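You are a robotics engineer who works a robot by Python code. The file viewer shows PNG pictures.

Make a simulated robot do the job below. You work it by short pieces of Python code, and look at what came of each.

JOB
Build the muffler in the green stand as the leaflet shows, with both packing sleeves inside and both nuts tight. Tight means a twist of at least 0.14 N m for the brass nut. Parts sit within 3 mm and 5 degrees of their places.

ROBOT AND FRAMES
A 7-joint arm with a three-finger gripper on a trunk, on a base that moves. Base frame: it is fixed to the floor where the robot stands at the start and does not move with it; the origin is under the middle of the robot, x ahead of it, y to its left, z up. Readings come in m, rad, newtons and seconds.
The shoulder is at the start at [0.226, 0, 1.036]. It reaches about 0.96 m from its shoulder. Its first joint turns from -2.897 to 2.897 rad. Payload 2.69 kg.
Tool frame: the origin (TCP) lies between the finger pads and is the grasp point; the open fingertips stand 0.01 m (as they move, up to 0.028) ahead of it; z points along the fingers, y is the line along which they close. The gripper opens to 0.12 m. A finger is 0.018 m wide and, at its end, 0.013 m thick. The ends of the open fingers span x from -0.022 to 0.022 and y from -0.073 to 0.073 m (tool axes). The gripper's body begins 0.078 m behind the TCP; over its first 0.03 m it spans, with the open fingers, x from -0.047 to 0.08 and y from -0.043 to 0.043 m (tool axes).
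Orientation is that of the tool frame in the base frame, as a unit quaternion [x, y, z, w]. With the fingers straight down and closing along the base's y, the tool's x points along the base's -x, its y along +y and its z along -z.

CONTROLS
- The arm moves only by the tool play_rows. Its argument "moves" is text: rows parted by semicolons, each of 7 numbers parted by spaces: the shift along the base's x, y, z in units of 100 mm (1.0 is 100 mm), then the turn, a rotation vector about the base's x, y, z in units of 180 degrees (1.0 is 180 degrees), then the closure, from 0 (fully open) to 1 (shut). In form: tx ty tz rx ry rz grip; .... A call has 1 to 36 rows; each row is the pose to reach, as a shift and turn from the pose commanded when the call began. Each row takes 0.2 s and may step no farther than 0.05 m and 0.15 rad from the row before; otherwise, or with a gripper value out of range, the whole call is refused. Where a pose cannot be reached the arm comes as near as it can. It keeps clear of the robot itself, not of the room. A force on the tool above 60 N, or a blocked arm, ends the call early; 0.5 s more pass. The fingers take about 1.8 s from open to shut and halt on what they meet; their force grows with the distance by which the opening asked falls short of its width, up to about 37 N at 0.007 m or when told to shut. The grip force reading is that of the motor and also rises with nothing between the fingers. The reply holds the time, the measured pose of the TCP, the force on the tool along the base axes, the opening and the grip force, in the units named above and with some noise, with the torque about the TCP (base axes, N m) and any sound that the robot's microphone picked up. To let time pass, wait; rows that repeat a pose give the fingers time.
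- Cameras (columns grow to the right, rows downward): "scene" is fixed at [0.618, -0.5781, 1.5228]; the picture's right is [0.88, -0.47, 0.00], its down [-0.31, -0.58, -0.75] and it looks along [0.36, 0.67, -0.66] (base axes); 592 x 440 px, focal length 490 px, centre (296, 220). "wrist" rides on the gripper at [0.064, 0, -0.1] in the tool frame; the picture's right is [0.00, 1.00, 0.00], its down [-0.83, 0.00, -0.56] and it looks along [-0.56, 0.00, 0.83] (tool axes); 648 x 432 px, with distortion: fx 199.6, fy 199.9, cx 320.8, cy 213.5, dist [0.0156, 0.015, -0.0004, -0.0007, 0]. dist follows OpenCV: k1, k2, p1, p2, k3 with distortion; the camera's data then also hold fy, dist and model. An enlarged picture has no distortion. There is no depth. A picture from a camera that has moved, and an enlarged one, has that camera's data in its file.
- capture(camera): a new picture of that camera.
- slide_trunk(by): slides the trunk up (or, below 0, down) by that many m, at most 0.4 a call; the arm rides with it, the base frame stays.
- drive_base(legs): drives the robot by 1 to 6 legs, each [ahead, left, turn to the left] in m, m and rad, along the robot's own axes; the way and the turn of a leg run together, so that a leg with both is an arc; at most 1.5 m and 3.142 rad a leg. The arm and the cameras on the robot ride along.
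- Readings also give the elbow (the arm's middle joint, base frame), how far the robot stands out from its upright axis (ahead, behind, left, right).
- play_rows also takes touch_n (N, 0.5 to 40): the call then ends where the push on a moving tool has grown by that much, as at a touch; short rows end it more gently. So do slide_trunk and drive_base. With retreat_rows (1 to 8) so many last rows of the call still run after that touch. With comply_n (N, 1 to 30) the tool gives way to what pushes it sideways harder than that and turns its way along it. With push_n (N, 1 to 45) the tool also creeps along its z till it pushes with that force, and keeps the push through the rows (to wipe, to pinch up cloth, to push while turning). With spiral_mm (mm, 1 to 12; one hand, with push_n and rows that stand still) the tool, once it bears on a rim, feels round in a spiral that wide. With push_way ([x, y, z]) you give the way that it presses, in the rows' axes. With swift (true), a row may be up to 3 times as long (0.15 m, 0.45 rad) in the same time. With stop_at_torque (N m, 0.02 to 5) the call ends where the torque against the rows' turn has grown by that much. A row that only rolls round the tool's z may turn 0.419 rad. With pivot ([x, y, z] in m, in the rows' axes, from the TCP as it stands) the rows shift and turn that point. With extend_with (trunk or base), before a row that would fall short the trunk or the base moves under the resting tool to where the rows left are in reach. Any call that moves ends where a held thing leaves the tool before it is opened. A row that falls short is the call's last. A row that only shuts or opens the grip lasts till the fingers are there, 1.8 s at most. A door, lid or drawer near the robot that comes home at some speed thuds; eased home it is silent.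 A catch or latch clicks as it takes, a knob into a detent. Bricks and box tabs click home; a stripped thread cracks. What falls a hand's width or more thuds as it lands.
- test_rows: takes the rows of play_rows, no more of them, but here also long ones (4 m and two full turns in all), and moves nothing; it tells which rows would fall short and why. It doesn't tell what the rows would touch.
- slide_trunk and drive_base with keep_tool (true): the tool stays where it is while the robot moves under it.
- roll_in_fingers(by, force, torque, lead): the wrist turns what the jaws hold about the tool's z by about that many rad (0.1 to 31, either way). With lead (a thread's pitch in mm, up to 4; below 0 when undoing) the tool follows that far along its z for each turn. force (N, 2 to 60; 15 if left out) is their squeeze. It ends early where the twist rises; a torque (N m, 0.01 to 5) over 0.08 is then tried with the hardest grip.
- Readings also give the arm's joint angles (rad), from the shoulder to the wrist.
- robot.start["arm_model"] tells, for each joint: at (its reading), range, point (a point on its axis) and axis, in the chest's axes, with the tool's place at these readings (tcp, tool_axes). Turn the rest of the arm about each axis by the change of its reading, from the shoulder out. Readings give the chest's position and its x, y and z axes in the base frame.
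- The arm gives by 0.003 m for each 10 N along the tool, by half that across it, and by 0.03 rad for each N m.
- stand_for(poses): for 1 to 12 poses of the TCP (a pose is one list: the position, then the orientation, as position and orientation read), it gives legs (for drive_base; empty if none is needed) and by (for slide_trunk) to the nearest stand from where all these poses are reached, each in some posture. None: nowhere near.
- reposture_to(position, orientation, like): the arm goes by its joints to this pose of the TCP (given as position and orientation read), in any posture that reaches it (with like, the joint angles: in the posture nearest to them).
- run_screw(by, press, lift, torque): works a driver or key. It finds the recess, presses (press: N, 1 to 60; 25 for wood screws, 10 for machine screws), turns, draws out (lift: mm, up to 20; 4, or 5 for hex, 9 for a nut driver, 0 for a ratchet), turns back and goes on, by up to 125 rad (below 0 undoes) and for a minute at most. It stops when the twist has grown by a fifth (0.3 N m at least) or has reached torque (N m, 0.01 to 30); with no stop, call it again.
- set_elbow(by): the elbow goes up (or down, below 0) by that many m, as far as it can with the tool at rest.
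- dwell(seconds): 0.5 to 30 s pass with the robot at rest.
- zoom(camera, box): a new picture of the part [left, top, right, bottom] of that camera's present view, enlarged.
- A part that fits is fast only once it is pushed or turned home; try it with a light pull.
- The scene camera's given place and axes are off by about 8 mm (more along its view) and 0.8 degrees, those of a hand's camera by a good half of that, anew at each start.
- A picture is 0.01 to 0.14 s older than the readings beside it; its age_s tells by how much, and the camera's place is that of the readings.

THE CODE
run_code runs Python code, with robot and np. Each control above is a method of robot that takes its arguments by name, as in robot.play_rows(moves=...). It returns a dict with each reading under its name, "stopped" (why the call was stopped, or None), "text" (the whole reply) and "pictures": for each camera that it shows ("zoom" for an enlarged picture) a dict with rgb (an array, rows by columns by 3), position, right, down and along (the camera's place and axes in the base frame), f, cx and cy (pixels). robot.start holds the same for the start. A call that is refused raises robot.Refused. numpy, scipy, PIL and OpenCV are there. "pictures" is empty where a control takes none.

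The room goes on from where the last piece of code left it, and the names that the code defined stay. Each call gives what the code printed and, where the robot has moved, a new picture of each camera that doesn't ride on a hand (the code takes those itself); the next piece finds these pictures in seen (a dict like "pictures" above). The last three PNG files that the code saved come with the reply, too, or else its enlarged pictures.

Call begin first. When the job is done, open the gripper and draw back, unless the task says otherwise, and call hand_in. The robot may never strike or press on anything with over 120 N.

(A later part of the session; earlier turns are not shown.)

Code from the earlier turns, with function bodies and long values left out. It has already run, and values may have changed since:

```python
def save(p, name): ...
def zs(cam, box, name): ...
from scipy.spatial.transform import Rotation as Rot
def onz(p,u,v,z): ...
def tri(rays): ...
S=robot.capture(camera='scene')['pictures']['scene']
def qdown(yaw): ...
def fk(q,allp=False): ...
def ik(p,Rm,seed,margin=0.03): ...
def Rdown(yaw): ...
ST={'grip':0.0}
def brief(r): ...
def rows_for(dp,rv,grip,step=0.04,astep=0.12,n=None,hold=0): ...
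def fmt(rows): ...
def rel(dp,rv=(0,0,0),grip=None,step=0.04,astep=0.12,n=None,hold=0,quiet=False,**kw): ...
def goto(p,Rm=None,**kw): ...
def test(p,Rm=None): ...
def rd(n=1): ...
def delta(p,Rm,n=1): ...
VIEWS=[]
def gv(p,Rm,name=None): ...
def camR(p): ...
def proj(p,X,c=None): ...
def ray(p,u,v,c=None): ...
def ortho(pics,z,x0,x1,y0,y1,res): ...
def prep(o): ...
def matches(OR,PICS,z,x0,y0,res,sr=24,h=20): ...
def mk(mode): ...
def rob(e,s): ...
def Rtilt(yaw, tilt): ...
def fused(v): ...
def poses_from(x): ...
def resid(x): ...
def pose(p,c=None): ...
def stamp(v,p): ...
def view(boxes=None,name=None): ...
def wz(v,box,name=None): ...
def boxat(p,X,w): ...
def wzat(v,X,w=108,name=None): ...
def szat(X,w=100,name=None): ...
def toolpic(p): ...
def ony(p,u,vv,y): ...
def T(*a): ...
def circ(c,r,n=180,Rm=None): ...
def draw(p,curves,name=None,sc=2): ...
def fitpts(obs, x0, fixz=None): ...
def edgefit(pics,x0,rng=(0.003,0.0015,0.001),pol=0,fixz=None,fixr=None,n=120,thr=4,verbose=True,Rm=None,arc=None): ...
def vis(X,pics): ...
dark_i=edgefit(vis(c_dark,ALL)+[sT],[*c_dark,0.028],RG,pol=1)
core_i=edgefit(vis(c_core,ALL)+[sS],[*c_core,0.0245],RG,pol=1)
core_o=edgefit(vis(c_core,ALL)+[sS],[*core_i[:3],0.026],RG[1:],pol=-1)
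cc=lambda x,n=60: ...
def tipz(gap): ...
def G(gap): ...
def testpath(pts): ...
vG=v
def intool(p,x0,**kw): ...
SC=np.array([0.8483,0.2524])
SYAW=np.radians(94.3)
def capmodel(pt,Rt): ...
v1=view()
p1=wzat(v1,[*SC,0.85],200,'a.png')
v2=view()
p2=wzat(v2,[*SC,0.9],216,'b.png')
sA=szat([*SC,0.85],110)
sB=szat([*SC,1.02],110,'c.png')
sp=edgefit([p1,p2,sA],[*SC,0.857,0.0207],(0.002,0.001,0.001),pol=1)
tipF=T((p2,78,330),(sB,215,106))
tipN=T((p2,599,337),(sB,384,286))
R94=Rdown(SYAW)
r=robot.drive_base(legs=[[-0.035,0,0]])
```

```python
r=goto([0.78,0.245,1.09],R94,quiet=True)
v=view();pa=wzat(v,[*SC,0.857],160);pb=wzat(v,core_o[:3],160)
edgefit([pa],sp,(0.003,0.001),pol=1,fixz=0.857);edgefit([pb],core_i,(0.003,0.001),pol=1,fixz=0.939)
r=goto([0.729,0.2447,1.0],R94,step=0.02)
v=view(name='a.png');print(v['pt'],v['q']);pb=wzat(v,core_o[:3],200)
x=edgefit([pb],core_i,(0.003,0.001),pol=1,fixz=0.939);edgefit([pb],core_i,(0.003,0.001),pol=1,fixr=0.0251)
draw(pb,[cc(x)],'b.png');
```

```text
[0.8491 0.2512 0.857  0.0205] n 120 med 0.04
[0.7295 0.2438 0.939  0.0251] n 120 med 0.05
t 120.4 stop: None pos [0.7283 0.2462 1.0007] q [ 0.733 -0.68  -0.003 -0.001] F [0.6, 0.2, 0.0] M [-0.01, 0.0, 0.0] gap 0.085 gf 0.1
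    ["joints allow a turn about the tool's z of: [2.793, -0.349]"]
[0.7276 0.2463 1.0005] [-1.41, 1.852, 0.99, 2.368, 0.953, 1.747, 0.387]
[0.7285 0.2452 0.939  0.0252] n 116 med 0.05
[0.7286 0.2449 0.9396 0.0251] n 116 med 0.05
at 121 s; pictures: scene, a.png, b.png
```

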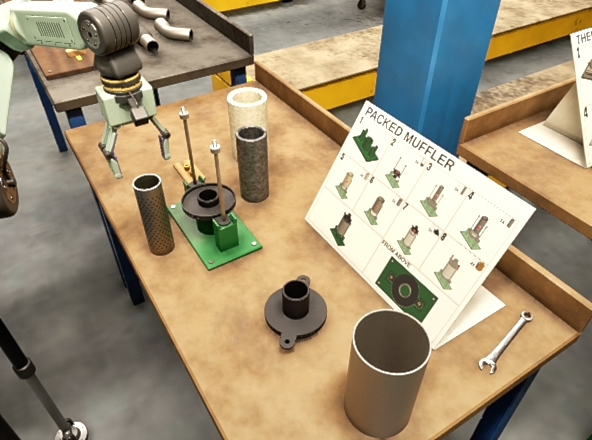

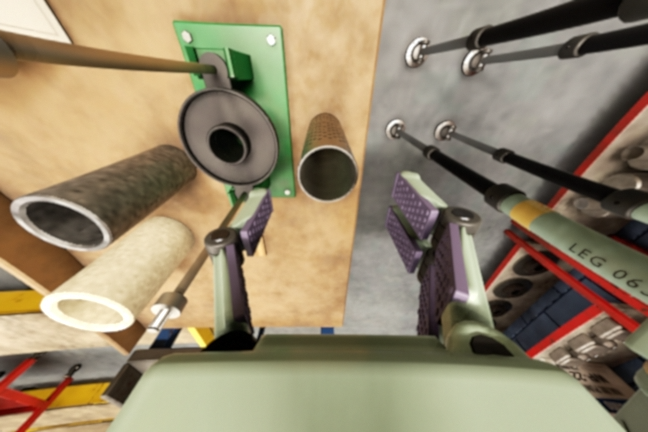

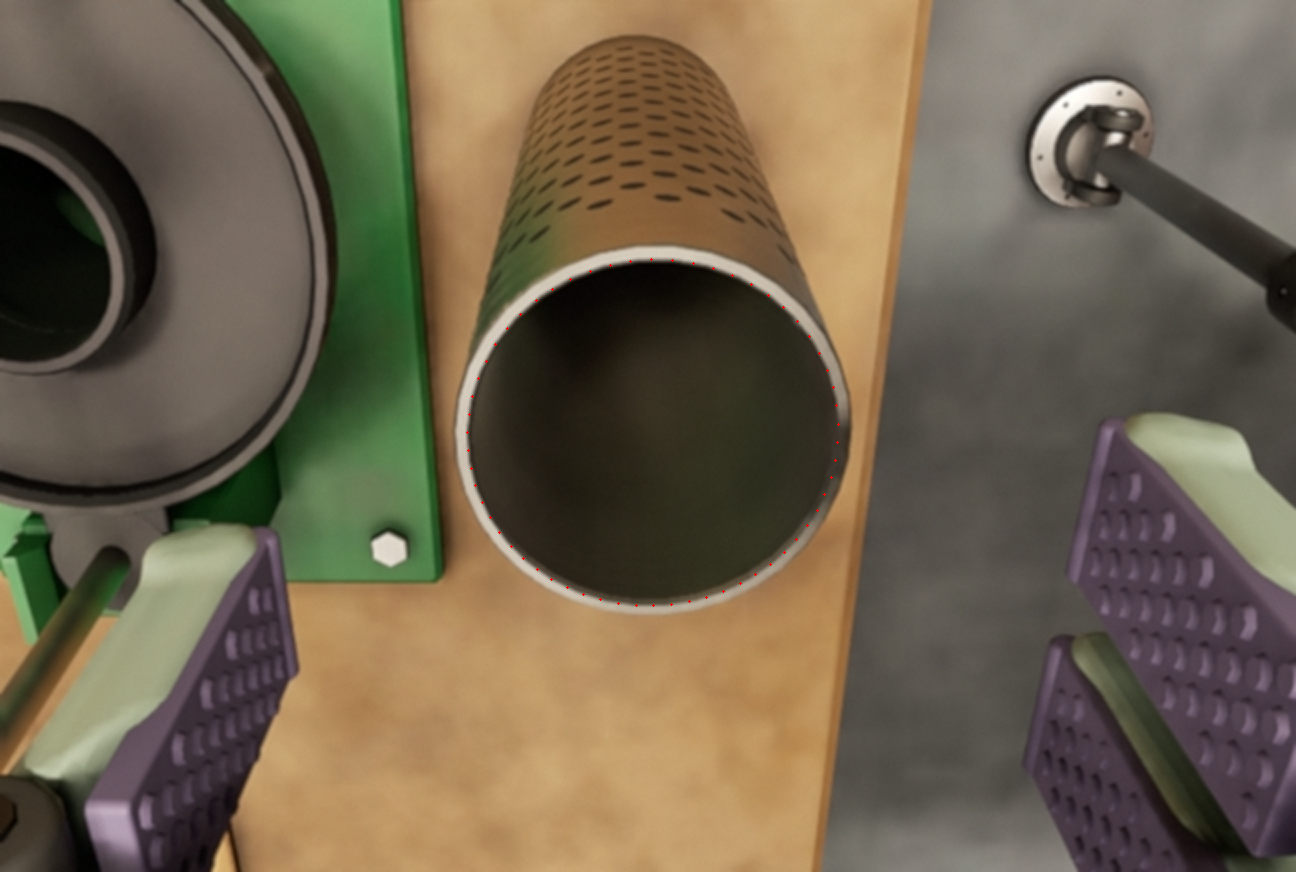

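```python
r=rel([0.0009,-0.0011,-0.0725],[0,0,0],step=0.01,touch_n=3,grip=G(0.075))
v=view();pb=wzat(v,core_o[:3],300)
xt=intool(pb,[0,0,-0.011,0.0251],rng=(0.003,0.001),pol=1,fixr=0.0251);print(v['pt'],Rot.from_matrix(v['Rt']@R94.T).as_rotvec())
draw(toolpic(pb),[cc(xt)],'a.png');
```

```text
t 124.2 stop: None pos [0.731  0.2418 0.9283] q [ 0.733 -0.68  -0.003 -0.001] F [-0.9, 0.8, -0.4] M [0.02, -0.05, -0.01] gap 0.0748 gf 0.0
    ["joints allow a turn about the tool's z of: [2.793, -0.873]"]
[-0.0022  0.0016 -0.0099  0.0251] n 120 med 0.07
[0.7309 0.2425 0.929 ] [0.0068 0.0037 0.    ]
at 125 s; pictures: scene, a.png
```

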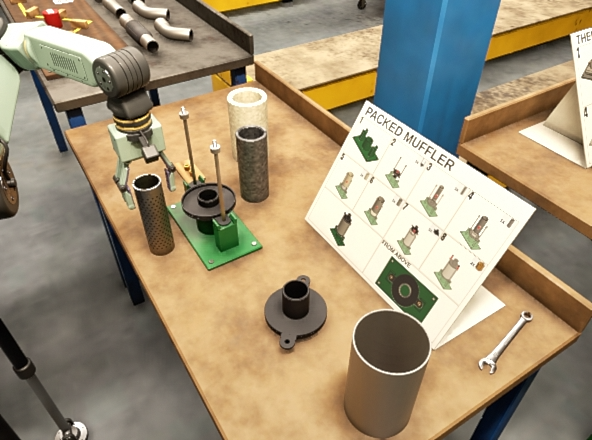

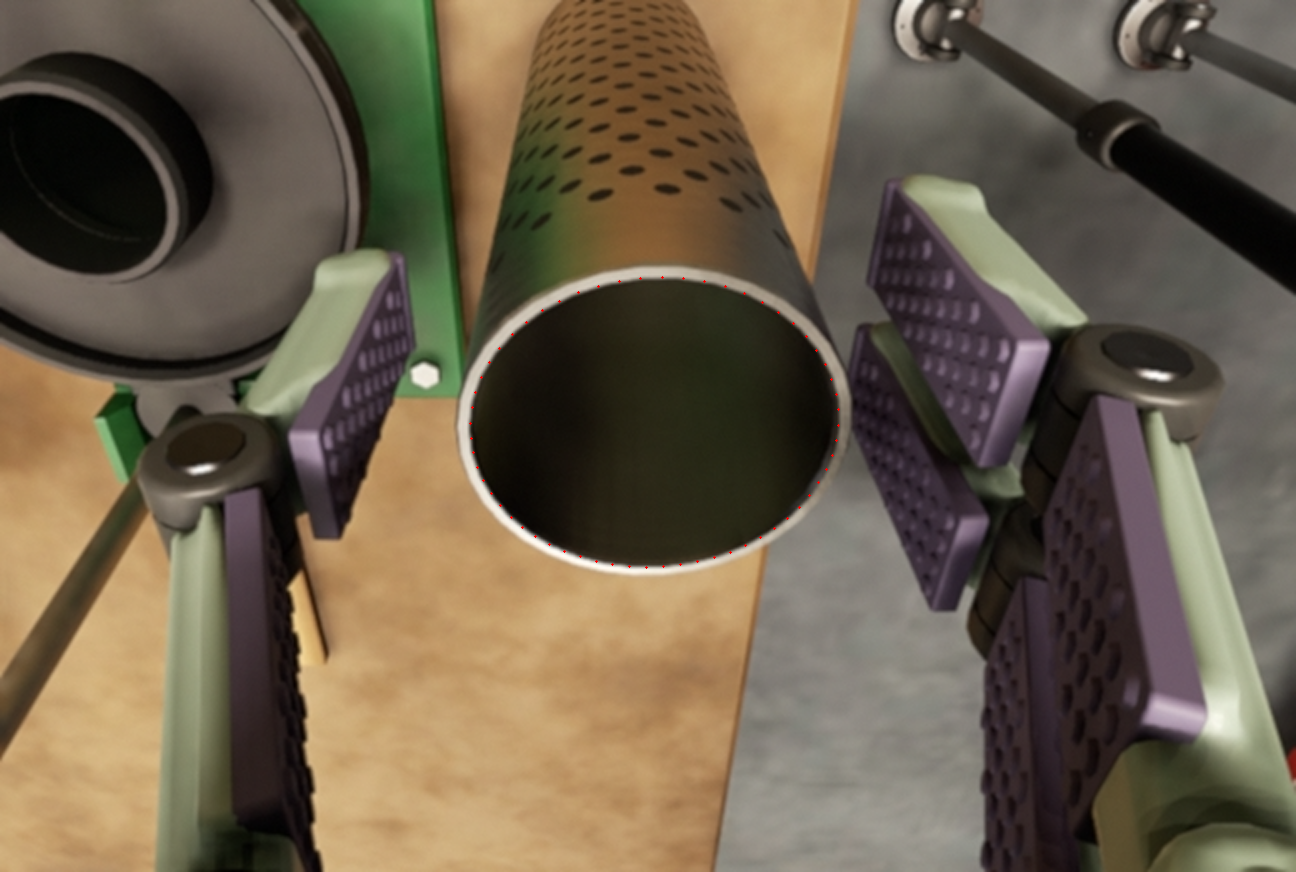

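```python
C0=np.array([0.0004,0.0007])
def center_on(v,xt,Rgoal,dz=0.0):
    d=v['Rt']@np.array([xt[0]-C0[0],xt[1]-C0[1],0]);d[2]=dz
    rv=Rot.from_matrix(Rgoal@v['Rt'].T).as_rotvec()
    return rel(d,rv,n=2,hold=1,quiet=True)
for i in range(2):
    center_on(v,xt,R94)
    v=view();pb=wzat(v,core_o[:3],300)
    xt=intool(pb,[0,0,-0.011,0.0251],rng=(0.003,0.001),pol=1,fixr=0.0251);print(v['pt'],Rot.from_matrix(v['Rt']@R94.T).as_rotvec())
    if np.linalg.norm(xt[:2]-C0)<0.0007: break
r=rel([0,0,0],grip=G(0.056),n=1,quiet=True)
r=rel([0,0,0],grip=1.0,n=1,hold=2)
v=view();pb=wzat(v,core_o[:3],300,'a.png')
xt=intool(pb,[0,0,-0.011,0.0251],rng=(0.003,0.001),pol=1,fixr=0.0251)
```

```text
[ 0.0009  0.0003 -0.0105  0.0251] n 120 med 0.05
[0.7296 0.2447 0.9294] [-0.0062 -0.0001  0.0011]
t 128.1 stop: None pos [0.729  0.2449 0.9296] q [ 0.733 -0.68   0.004  0.001] F [1.2, -0.6, -0.1] M [-0.06, -0.09, 0.01] gap 0.0535 gf 35.0
    ['mean force: [0.6, -0.36, 0.35]', "joints allow a turn about the tool's z of: [2.793, -0.873]"]
[ 0.0009  0.0007 -0.0104  0.0251] n 118 med 0.05
at 129 s; pictures: scene, a.png
```

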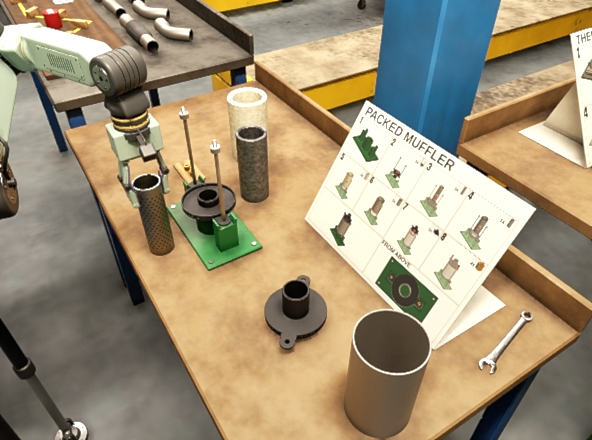

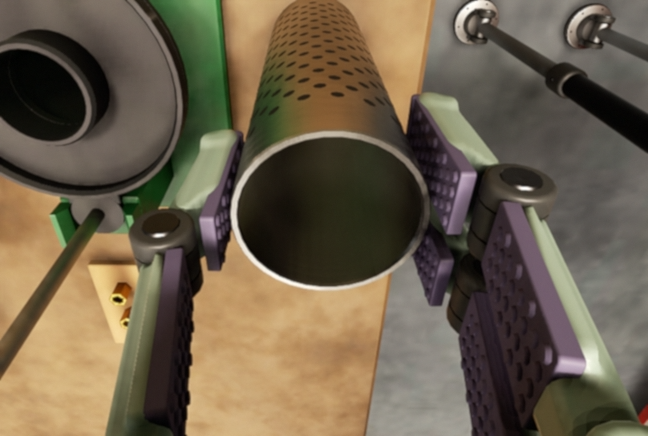

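```python
r=rel([0,0,0.125],step=0.02)
SC=np.array([0.8490,0.2517])
r=goto([SC[0],SC[1],1.05],None,step=0.015)
def tube_state(v,top0,ri,ro,L,poli=1,name=('a.png','b.png'),wtop=330,wbot=130,extra=[],ztarget=None):
    pt,Rt=v['pt'],v['Rt'];Wd=lambda P:pt+np.array(P)@Rt.T
    ptop=wzat(v,Wd([0,0,top0]),wtop)
    xt=intool(ptop,[0,0,top0,ri],rng=(0.003,0.001),pol=poli,fixr=ri)
    pbot=wzat(v,Wd([ro*0.6,0,xt[2]+L]),wbot)
    a=np.arccos(ro/0.073)*0.9
    xb=intool(pbot,[xt[0],xt[1],xt[2]+L,ro],rng=(0.004,0.002,0.001),fixr=ro,fixz=xt[2]+L,arc=(-a,a),thr=2)
    top=Wd(xt[:3]);bot=Wd(xb[:3]);print('top',top,'bottom',bot)
    ps=szat(bot,100)
    d=np.array(S['position'])-bot;a0=np.arctan2(d[1],d[0])
    xs=edgefit([ps],[*bot,ro],rng=(0.003,0.001),fixr=ro,fixz=bot[2],arc=(a0-1.4,a0+1.4),thr=2)
    draw(pbot,[circ(bot,ro,60)]+extra,name[0]);draw(ps,[circ(bot,ro,60)]+extra,name[1])
    return top,bot,xs,xt,xb
v=view()
top,bot,xs,xt,xb=tube_state(v,-0.0105,0.0251,0.0269,0.178,extra=[circ([*SC,0.857],0.0236,50)])
```

```text
t 130.4 stop: None pos [0.7299 0.2468 1.0538] q [ 0.733 -0.68   0.002  0.002] F [-0.9, -0.7, -3.0] M [0.02, 0.0, 0.03] gap 0.0535 gf 35.2
    ["joints allow a turn about the tool's z of: [2.618, -0.175]"]
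t 132.9 stop: None pos [0.848  0.252  1.0492] q [ 0.733 -0.68   0.002  0.002] F [0.8, -0.3, -3.6] M [0.02, -0.04, 0.02] gap 0.0535 gf 35.2
    ["joints allow a turn about the tool's z of: [2.443, -0.698]"]
[ 0.0008  0.0007 -0.0103  0.0251] n 117 med 0.05
[ 0.0021 -0.0019  0.1677  0.0269] n 94 med 0.31
top [0.8464 0.2516 1.0594] bottom [0.8491 0.2492 0.8814]
[0.8461 0.2507 0.8814 0.0269] n 114 med 0.15
at 133 s; pictures: scene, a.png, b.png
```

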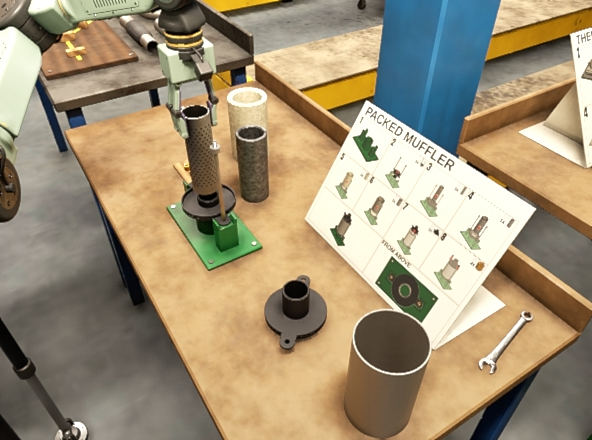

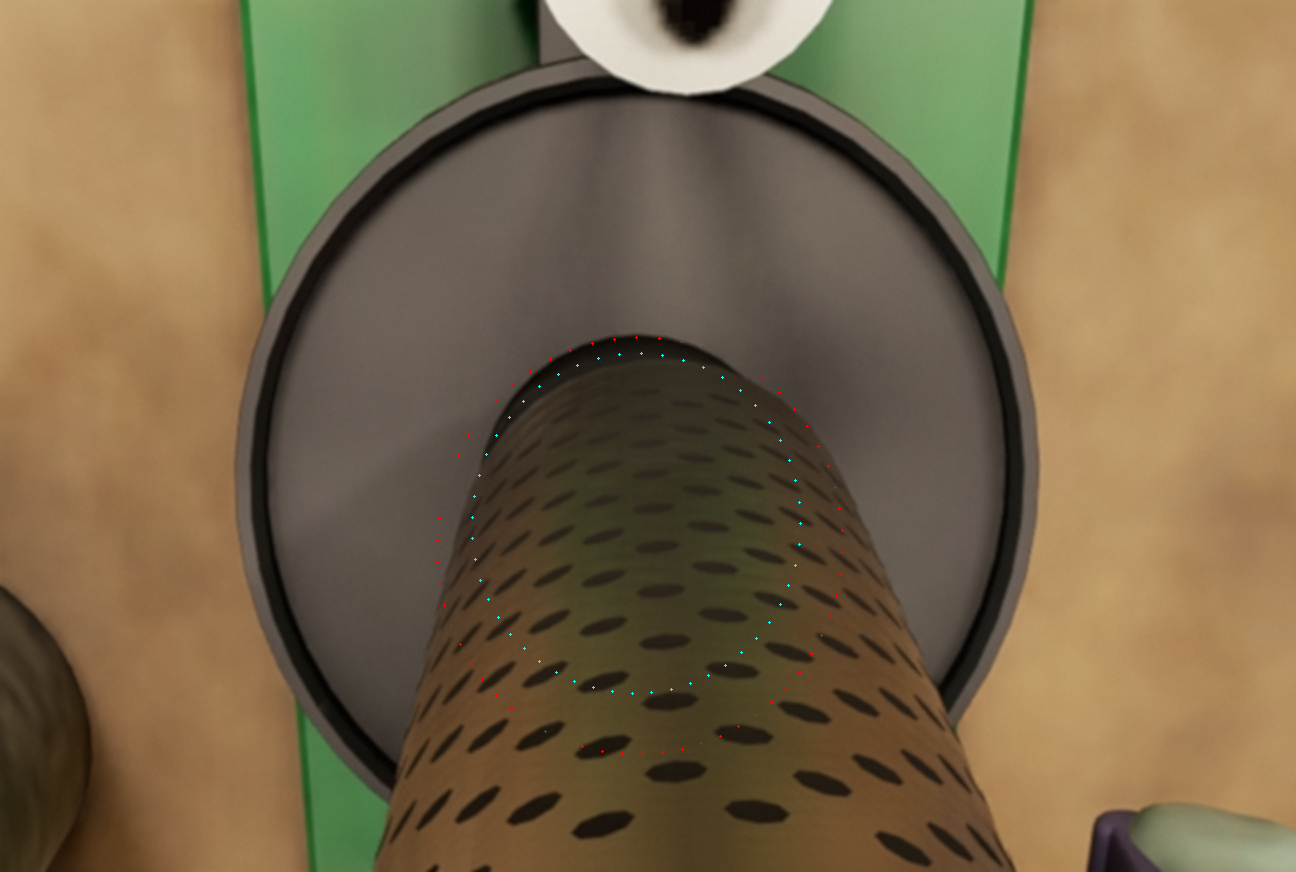

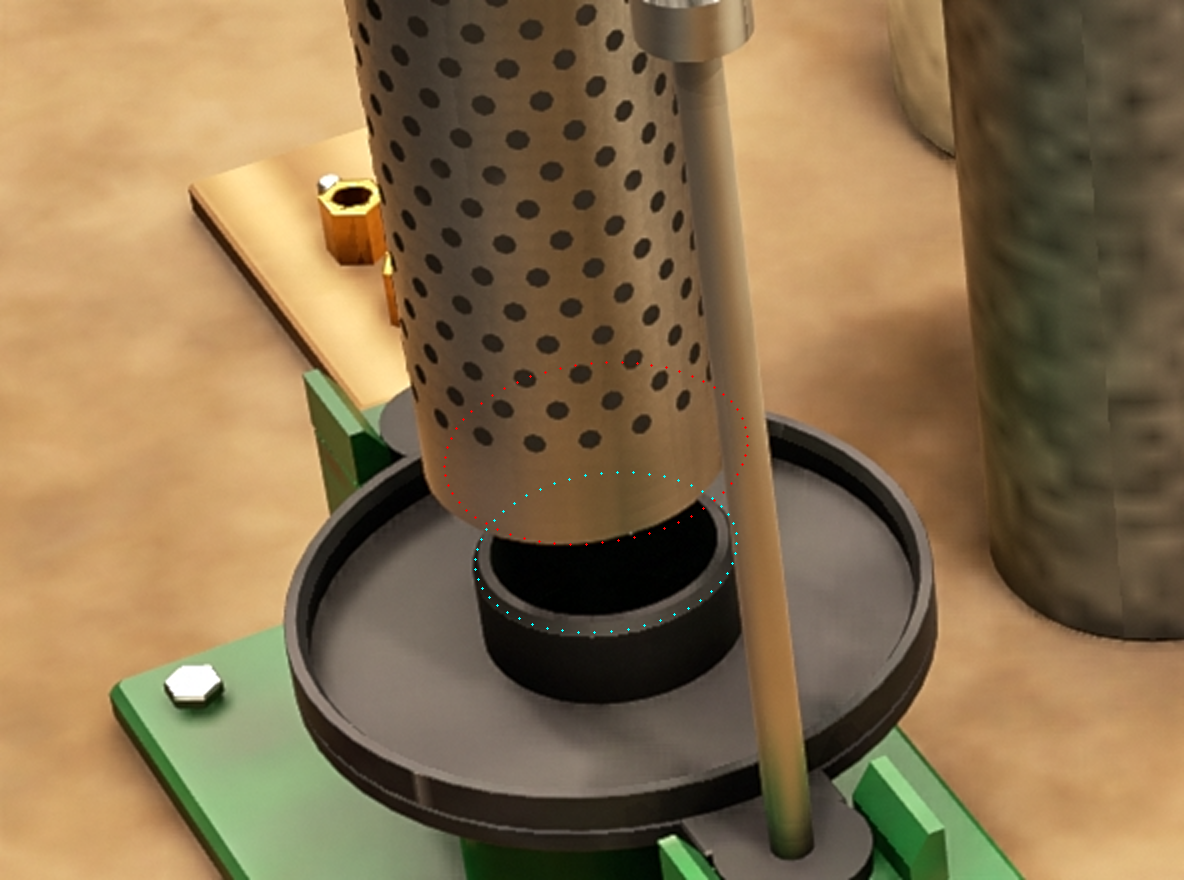

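```python
xb_t=np.array([-0.0003,0.0009,0.1677])
r=rel([0.0028,0,-0.018],n=3,hold=1)
v=view();Wd=lambda P:v['pt']+np.array(P)@v['Rt'].T
bot=Wd(xb_t);print(bot,Wd(xt[:3]))
pbot=wzat(v,Wd([0.01,0,0.17]),130);ps=szat(bot,90)
ex=[circ([*SC,0.857],0.0236,50),circ([*SC,0.848],0.0587,80)]
edgefit([pbot],[*SC,0.848,0.060],(0.002,0.001),pol=1,fixz=0.848)
draw(pbot,[circ(bot,0.0269,60)]+ex,'a.png');draw(ps,[circ(bot,0.0269,60)]+ex,'b.png');
```

```text
t 134.3 stop: None pos [0.8503 0.2506 1.0326] q [ 0.733 -0.68   0.002  0.002] F [0.4, 0.7, -3.6] M [-0.01, -0.04, -0.01] gap 0.0535 gf 35.3
    ["joints allow a turn about the tool's z of: [2.443, -0.698]"]
[0.8491 0.2495 0.8648] [0.8493 0.2496 1.0428]
[0.8492 0.251  0.848  0.0592] n 79 med 0.06
at 135 s; pictures: scene, a.png, b.png
```

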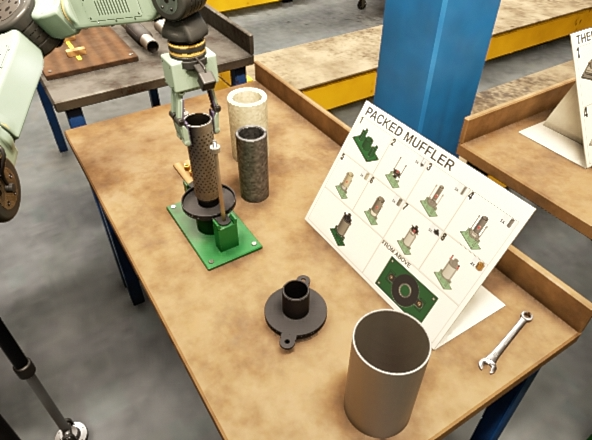

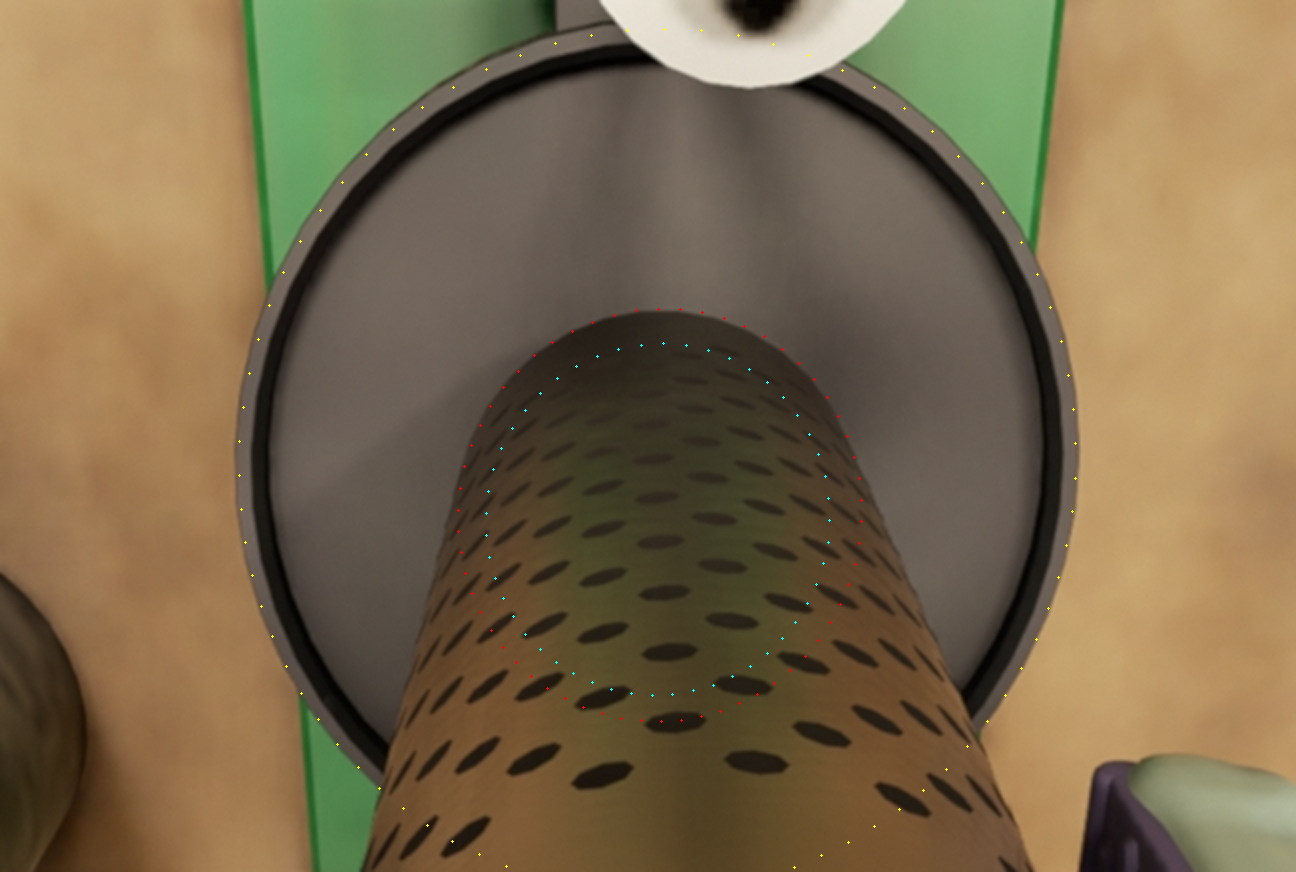

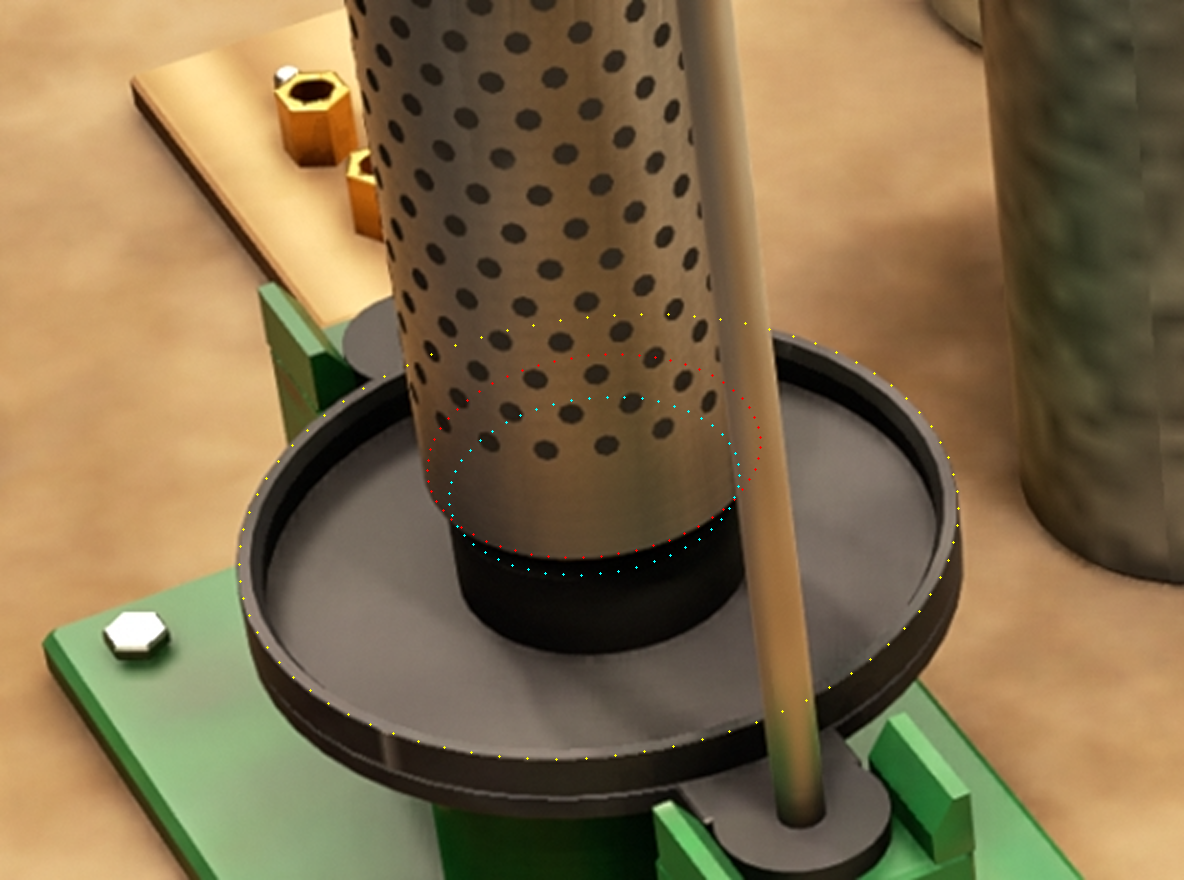

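```python
r=rel([0,0.0016,-0.002],n=1,hold=1,quiet=True)
r=rel([0,0,-0.027],step=0.002,touch_n=6)
v=view();Wd=lambda P:v['pt']+np.array(P)@v['Rt'].T
print(v['r']['mean force'],v['r']['moment'],v['r']['finger_gap'],Wd(xb_t))
ptop=wzat(v,Wd([0,0,-0.01]),330,'a.png');x=intool(ptop,xt,rng=(0.003,0.001),pol=1,fixr=0.0251)
ps=szat([*SC,0.85],90);draw(ps,[circ([*SC,0.840],0.0269,60)],'b.png');
```

```text
t 138.6 stop: stopped in row 14: the force on the tool changed by as much as was asked; the commanded pose now lies on the row's line, as far along as the tool got pos [0.8493 0.253  1.0091] q [ 0.733 -0.68   0.002  0.002] F [-0.3, -0.2, -2.4] M [-0.01, 0.02, -0.02] gap 0.0535 gf 35.3
    ["joints allow a turn about the tool's z of: [2.443, -1.047]", "stopped in row 14: the force on the tool changed by as much as was asked; the commanded pose now lies on the row's line, as far along as the tool got"]
[0.01, -0.56, -2.8] [-0.06, -0.02, 0.01] 0.0535 [0.8488 0.2518 0.8416]
[ 0.0007  0.0007 -0.0102  0.0251] n 117 med 0.05
at 139 s; pictures: scene, a.png, b.png
```

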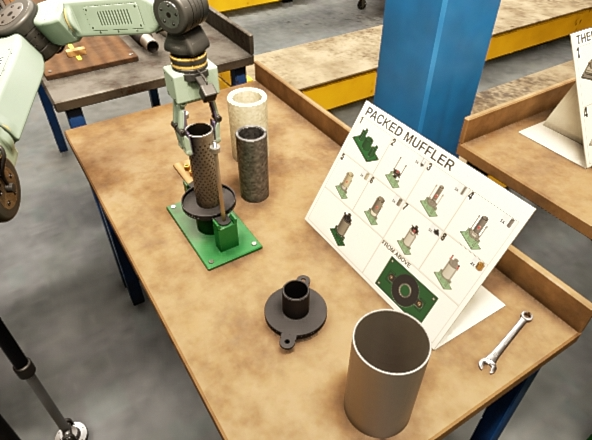

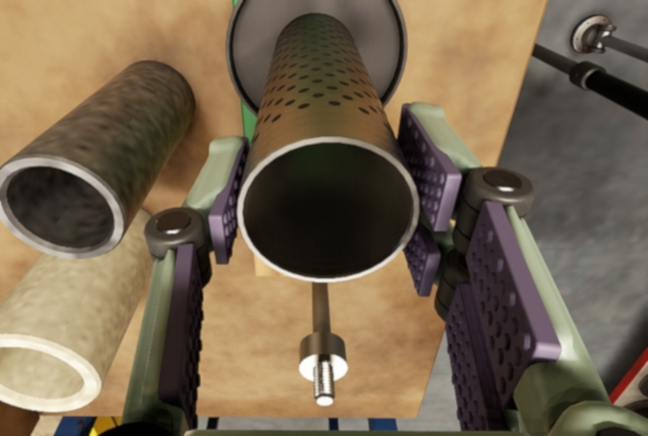

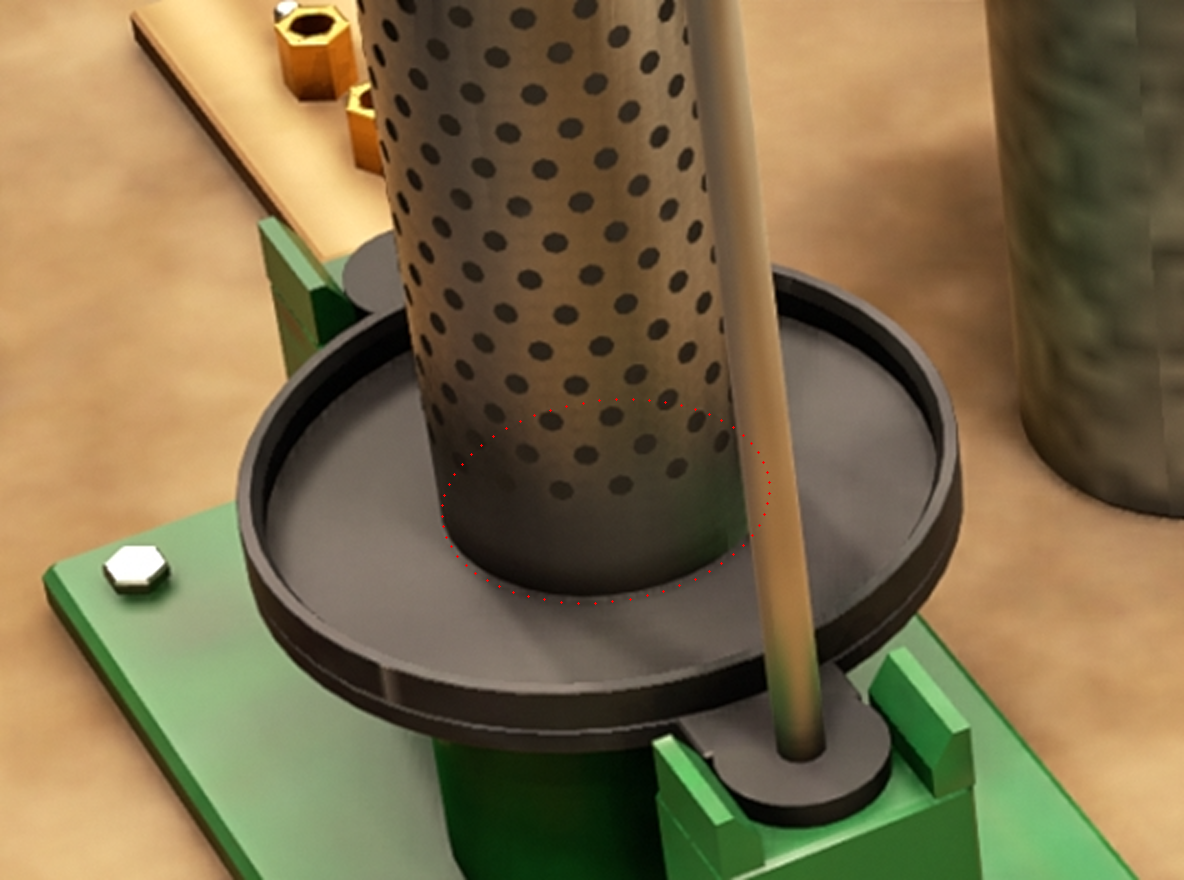

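```python
r=rel([0,0,-0.002],n=2,hold=3)
r=rel([0,0,0.001],n=1,hold=1,quiet=True)
r=rel([0,0,0],grip=G(0.075),n=1,hold=1)
r=rel([0,0,0.085],step=0.02)
v=view();pa=wzat(v,[*SC,1.02],216,'a.png')
ps=szat([*SC,1.0],110,'b.png')
coreT=edgefit([pa,ps],[*SC,1.019,0.0251],(0.003,0.001,0.001),pol=1)
edgefit([pa],coreT,(0.002,0.001),pol=1,fixr=0.0251);
```

```text
t 140.2 stop: None pos [0.8493 0.2527 1.0091] q [ 0.733 -0.68   0.002  0.002] F [0.6, -1.4, 3.1] M [0.03, 0.03, -0.02] gap 0.0535 gf 35.2
    ['mean force: [0.04, -0.49, 2.44]', "joints allow a turn about the tool's z of: [2.443, -1.047]"]
t 142.1 stop: None pos [0.8494 0.2527 1.0091] q [ 0.733 -0.68   0.002  0.002] F [0.2, 0.5, 0.3] M [0.01, 0.0, 0.02] gap 0.0748 gf 0.1
    ['mean force: [0.15, 0.03, -0.62]', "joints allow a turn about the tool's z of: [2.443, -1.047]"]
t 143.5 stop: None pos [0.8491 0.2518 1.0923] q [ 0.733 -0.68   0.002  0.002] F [-0.3, -0.5, 0.7] M [0.04, -0.02, 0.01] gap 0.0748 gf 0.0
    ["joints allow a turn about the tool's z of: [2.443, -0.524]"]
[0.8494 0.2515 1.0192 0.0252] n 226 med 0.19
[0.8497 0.2512 1.0198 0.0251] n 110 med 0.05
at 144 s; pictures: scene, a.png, b.png
```

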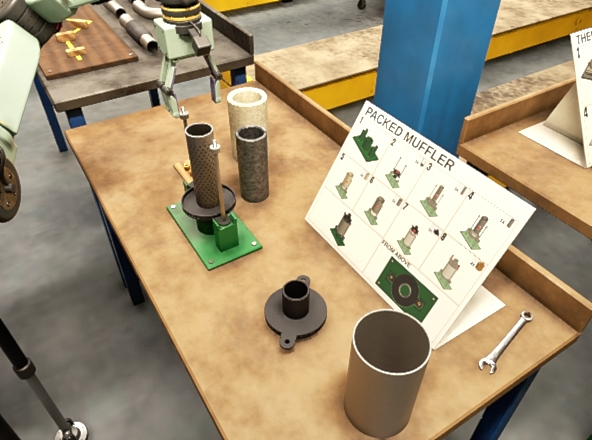

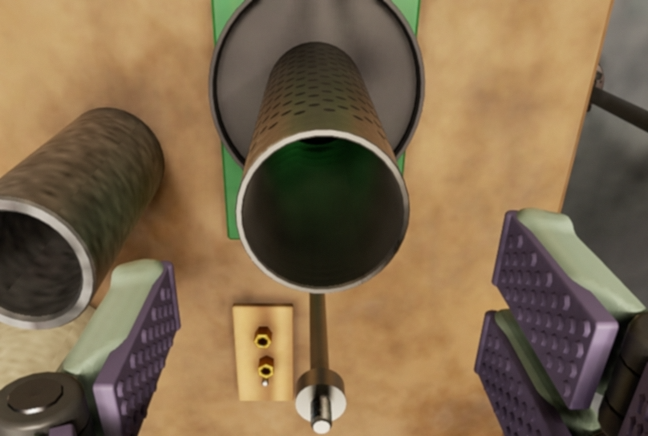

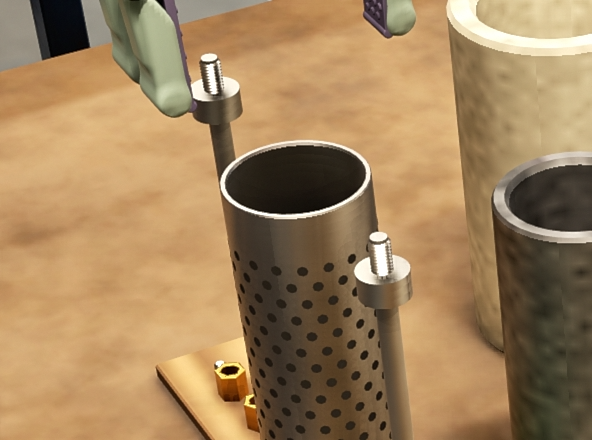

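```python
r=goto([0.9864,0.3232,1.09],R94,grip=G(0.095),quiet=True)
r=goto([0.9864,0.3232,0.985],R94,step=0.02,quiet=True)
v=view();pb=wzat(v,dark_i[:3],240)
xt=intool(pb,[0,0,0.048,0.030],rng=(0.003,0.001),pol=1,fixr=0.0299);print(v['pt'],Rot.from_matrix(v['Rt']@R94.T).as_rotvec())
xo=intool(pb,[*xt[:3],0.0346],rng=(0.002,0.001),fixz=xt[2]);
draw(toolpic(pb),[cc(xt),cc(xo)],'a.png');
r=goto([0.9864,0.3232,0.916],R94,step=0.01,touch_n=3)
v=view();pb=wzat(v,dark_i[:3],330)
xt=intool(pb,[0,0,-0.021,0.030],rng=(0.003,0.001),pol=1,fixr=0.0299);print(v['pt'],Rot.from_matrix(v['Rt']@R94.T).as_rotvec())
xo=intool(pb,[*xt[:3],0.0346],rng=(0.002,0.001),fixz=xt[2]);
draw(toolpic(pb),[cc(xt),cc(xo)],'b.png');
```

```text
[0.0001 0.0004 0.0468 0.0299] n 112 med 0.06
[0.9862 0.3226 0.9844] [ 0.0006 -0.0017  0.0006]
[0.0001 0.0003 0.0468 0.0344] n 116 med 0.08
t 152.1 stop: None pos [0.986  0.3225 0.9158] q [ 0.733 -0.68  -0.004  0.   ] F [-0.7, -0.5, 0.3] M [-0.01, 0.01, -0.01] gap 0.0951 gf 0.0
    ["joints allow a turn about the tool's z of: [2.094, -4.014]"]
[ 0.0005  0.0007 -0.021   0.0299] n 120 med 0.09
[0.9862 0.3229 0.916 ] [0.0042 0.0062 0.0003]
[ 0.0005  0.0006 -0.021   0.0344] n 115 med 0.11
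at 153 s; pictures: scene, a.png, b.png
```

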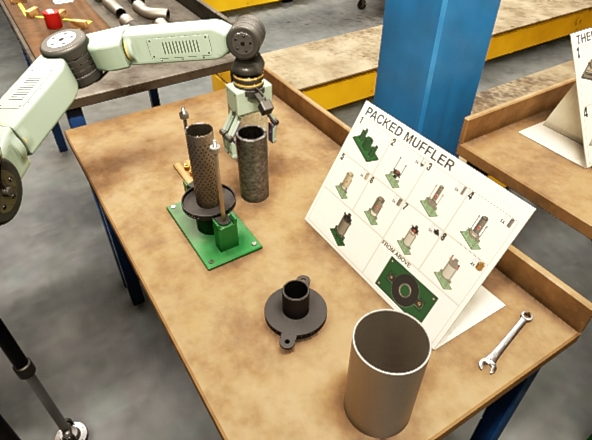

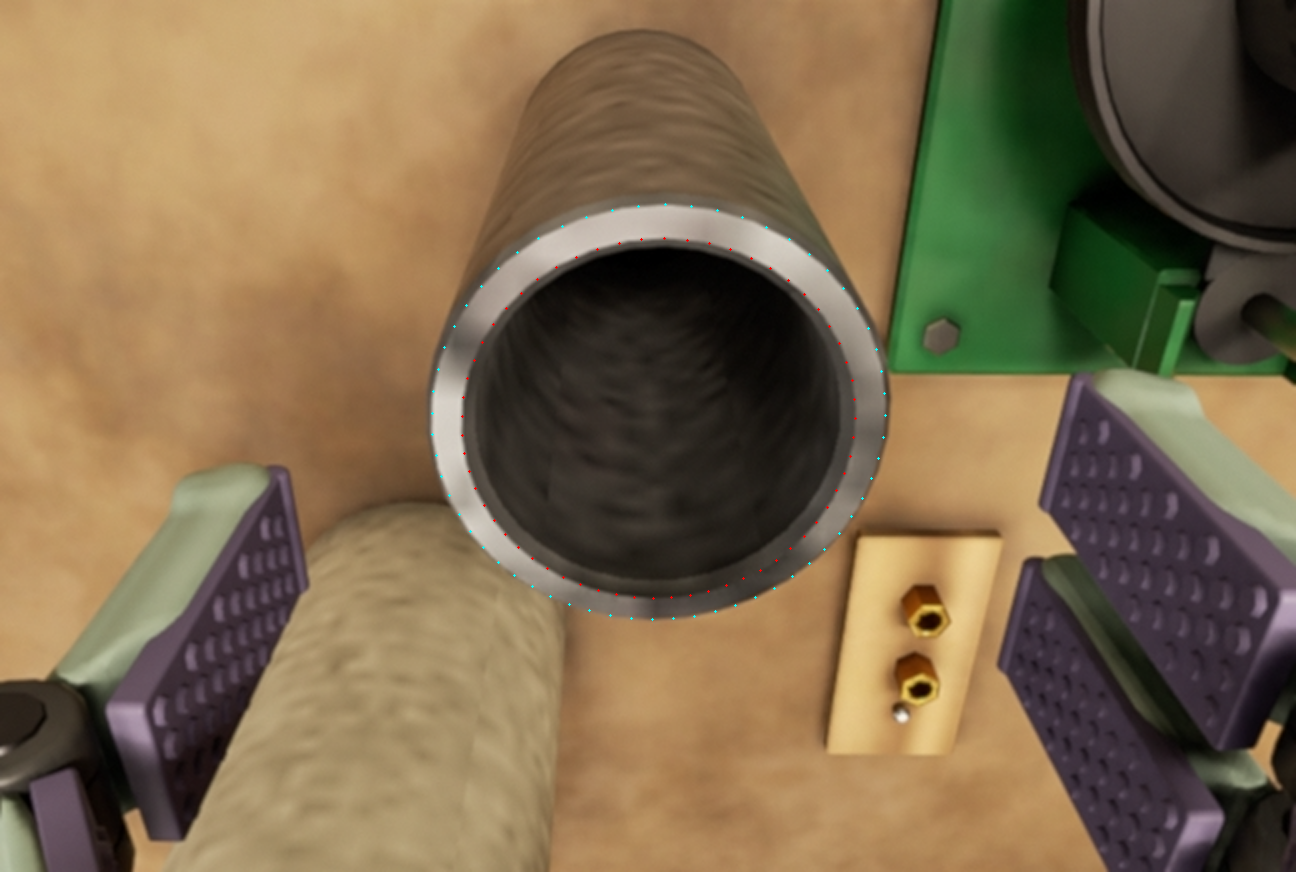

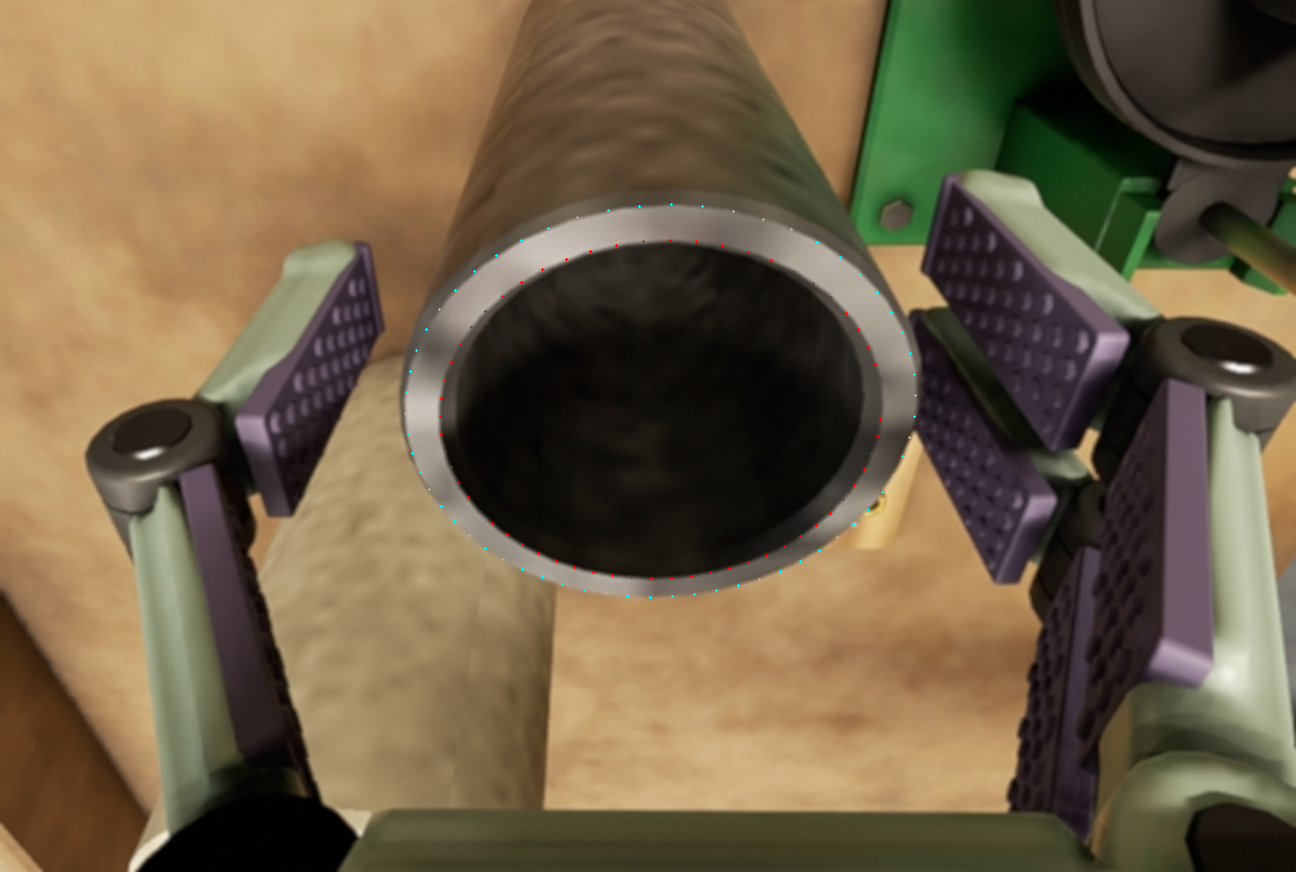

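```python
r=rel([0,0,0],[-0.002,-0.003,0],grip=G(0.074),n=1,hold=1,quiet=True)
r=rel([0,0,0],grip=G(0.0665),n=1,hold=3)
v=view();pb=wzat(v,dark_i[:3],330)
xt=intool(pb,[0,0,-0.021,0.030],rng=(0.003,0.001),pol=1,fixr=0.0299)
r=rel([0,0,0.03],n=4,hold=2)
v=view();Wd=lambda P:v['pt']+np.array(P)@v['Rt'].T
top,bot,xs,xt,xb=tube_state(v,-0.021,0.0299,0.0352,0.1745)
testpath([([0.97,0.29,1.1],R94),([0.95,0.26,1.15],R94),([0.94,0.26,1.183],R94),([0.849,0.2515,1.183],R94)])
```

```text
t 154.4 stop: None pos [0.9875 0.3252 0.917 ] q [ 0.733 -0.68   0.    -0.001] F [-0.1, 0.6, -0.1] M [0.02, 0.03, 0.01] gap 0.0708 gf 17.7
    ['mean force: [0.06, 0.27, 0.14]', "joints allow a turn about the tool's z of: [2.094, -4.014]"]
[ 0.0015  0.0008 -0.021   0.0299] n 120 med 0.07
t 156.2 stop: None pos [0.9862 0.3246 0.9473] q [ 0.733 -0.68   0.    -0.001] F [-0.2, -1.0, -1.2] M [-0.01, -0.03, 0.01] gap 0.0708 gf 17.5
    ['mean force: [0.16, 0.14, -1.13]', "joints allow a turn about the tool's z of: [2.094, -4.014]"]
[ 0.0015  0.0008 -0.0211  0.0299] n 120 med 0.05
[0.0017 0.001  0.1534 0.0352] n 120 med 0.06
top [0.9852 0.3231 0.9681] bottom [0.9851 0.3231 0.7936]
[0.9853 0.3228 0.7936 0.0352] n 115 med 0.21
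every row is in reach
at 157 s; pictures: scene, a.png, b.png
```

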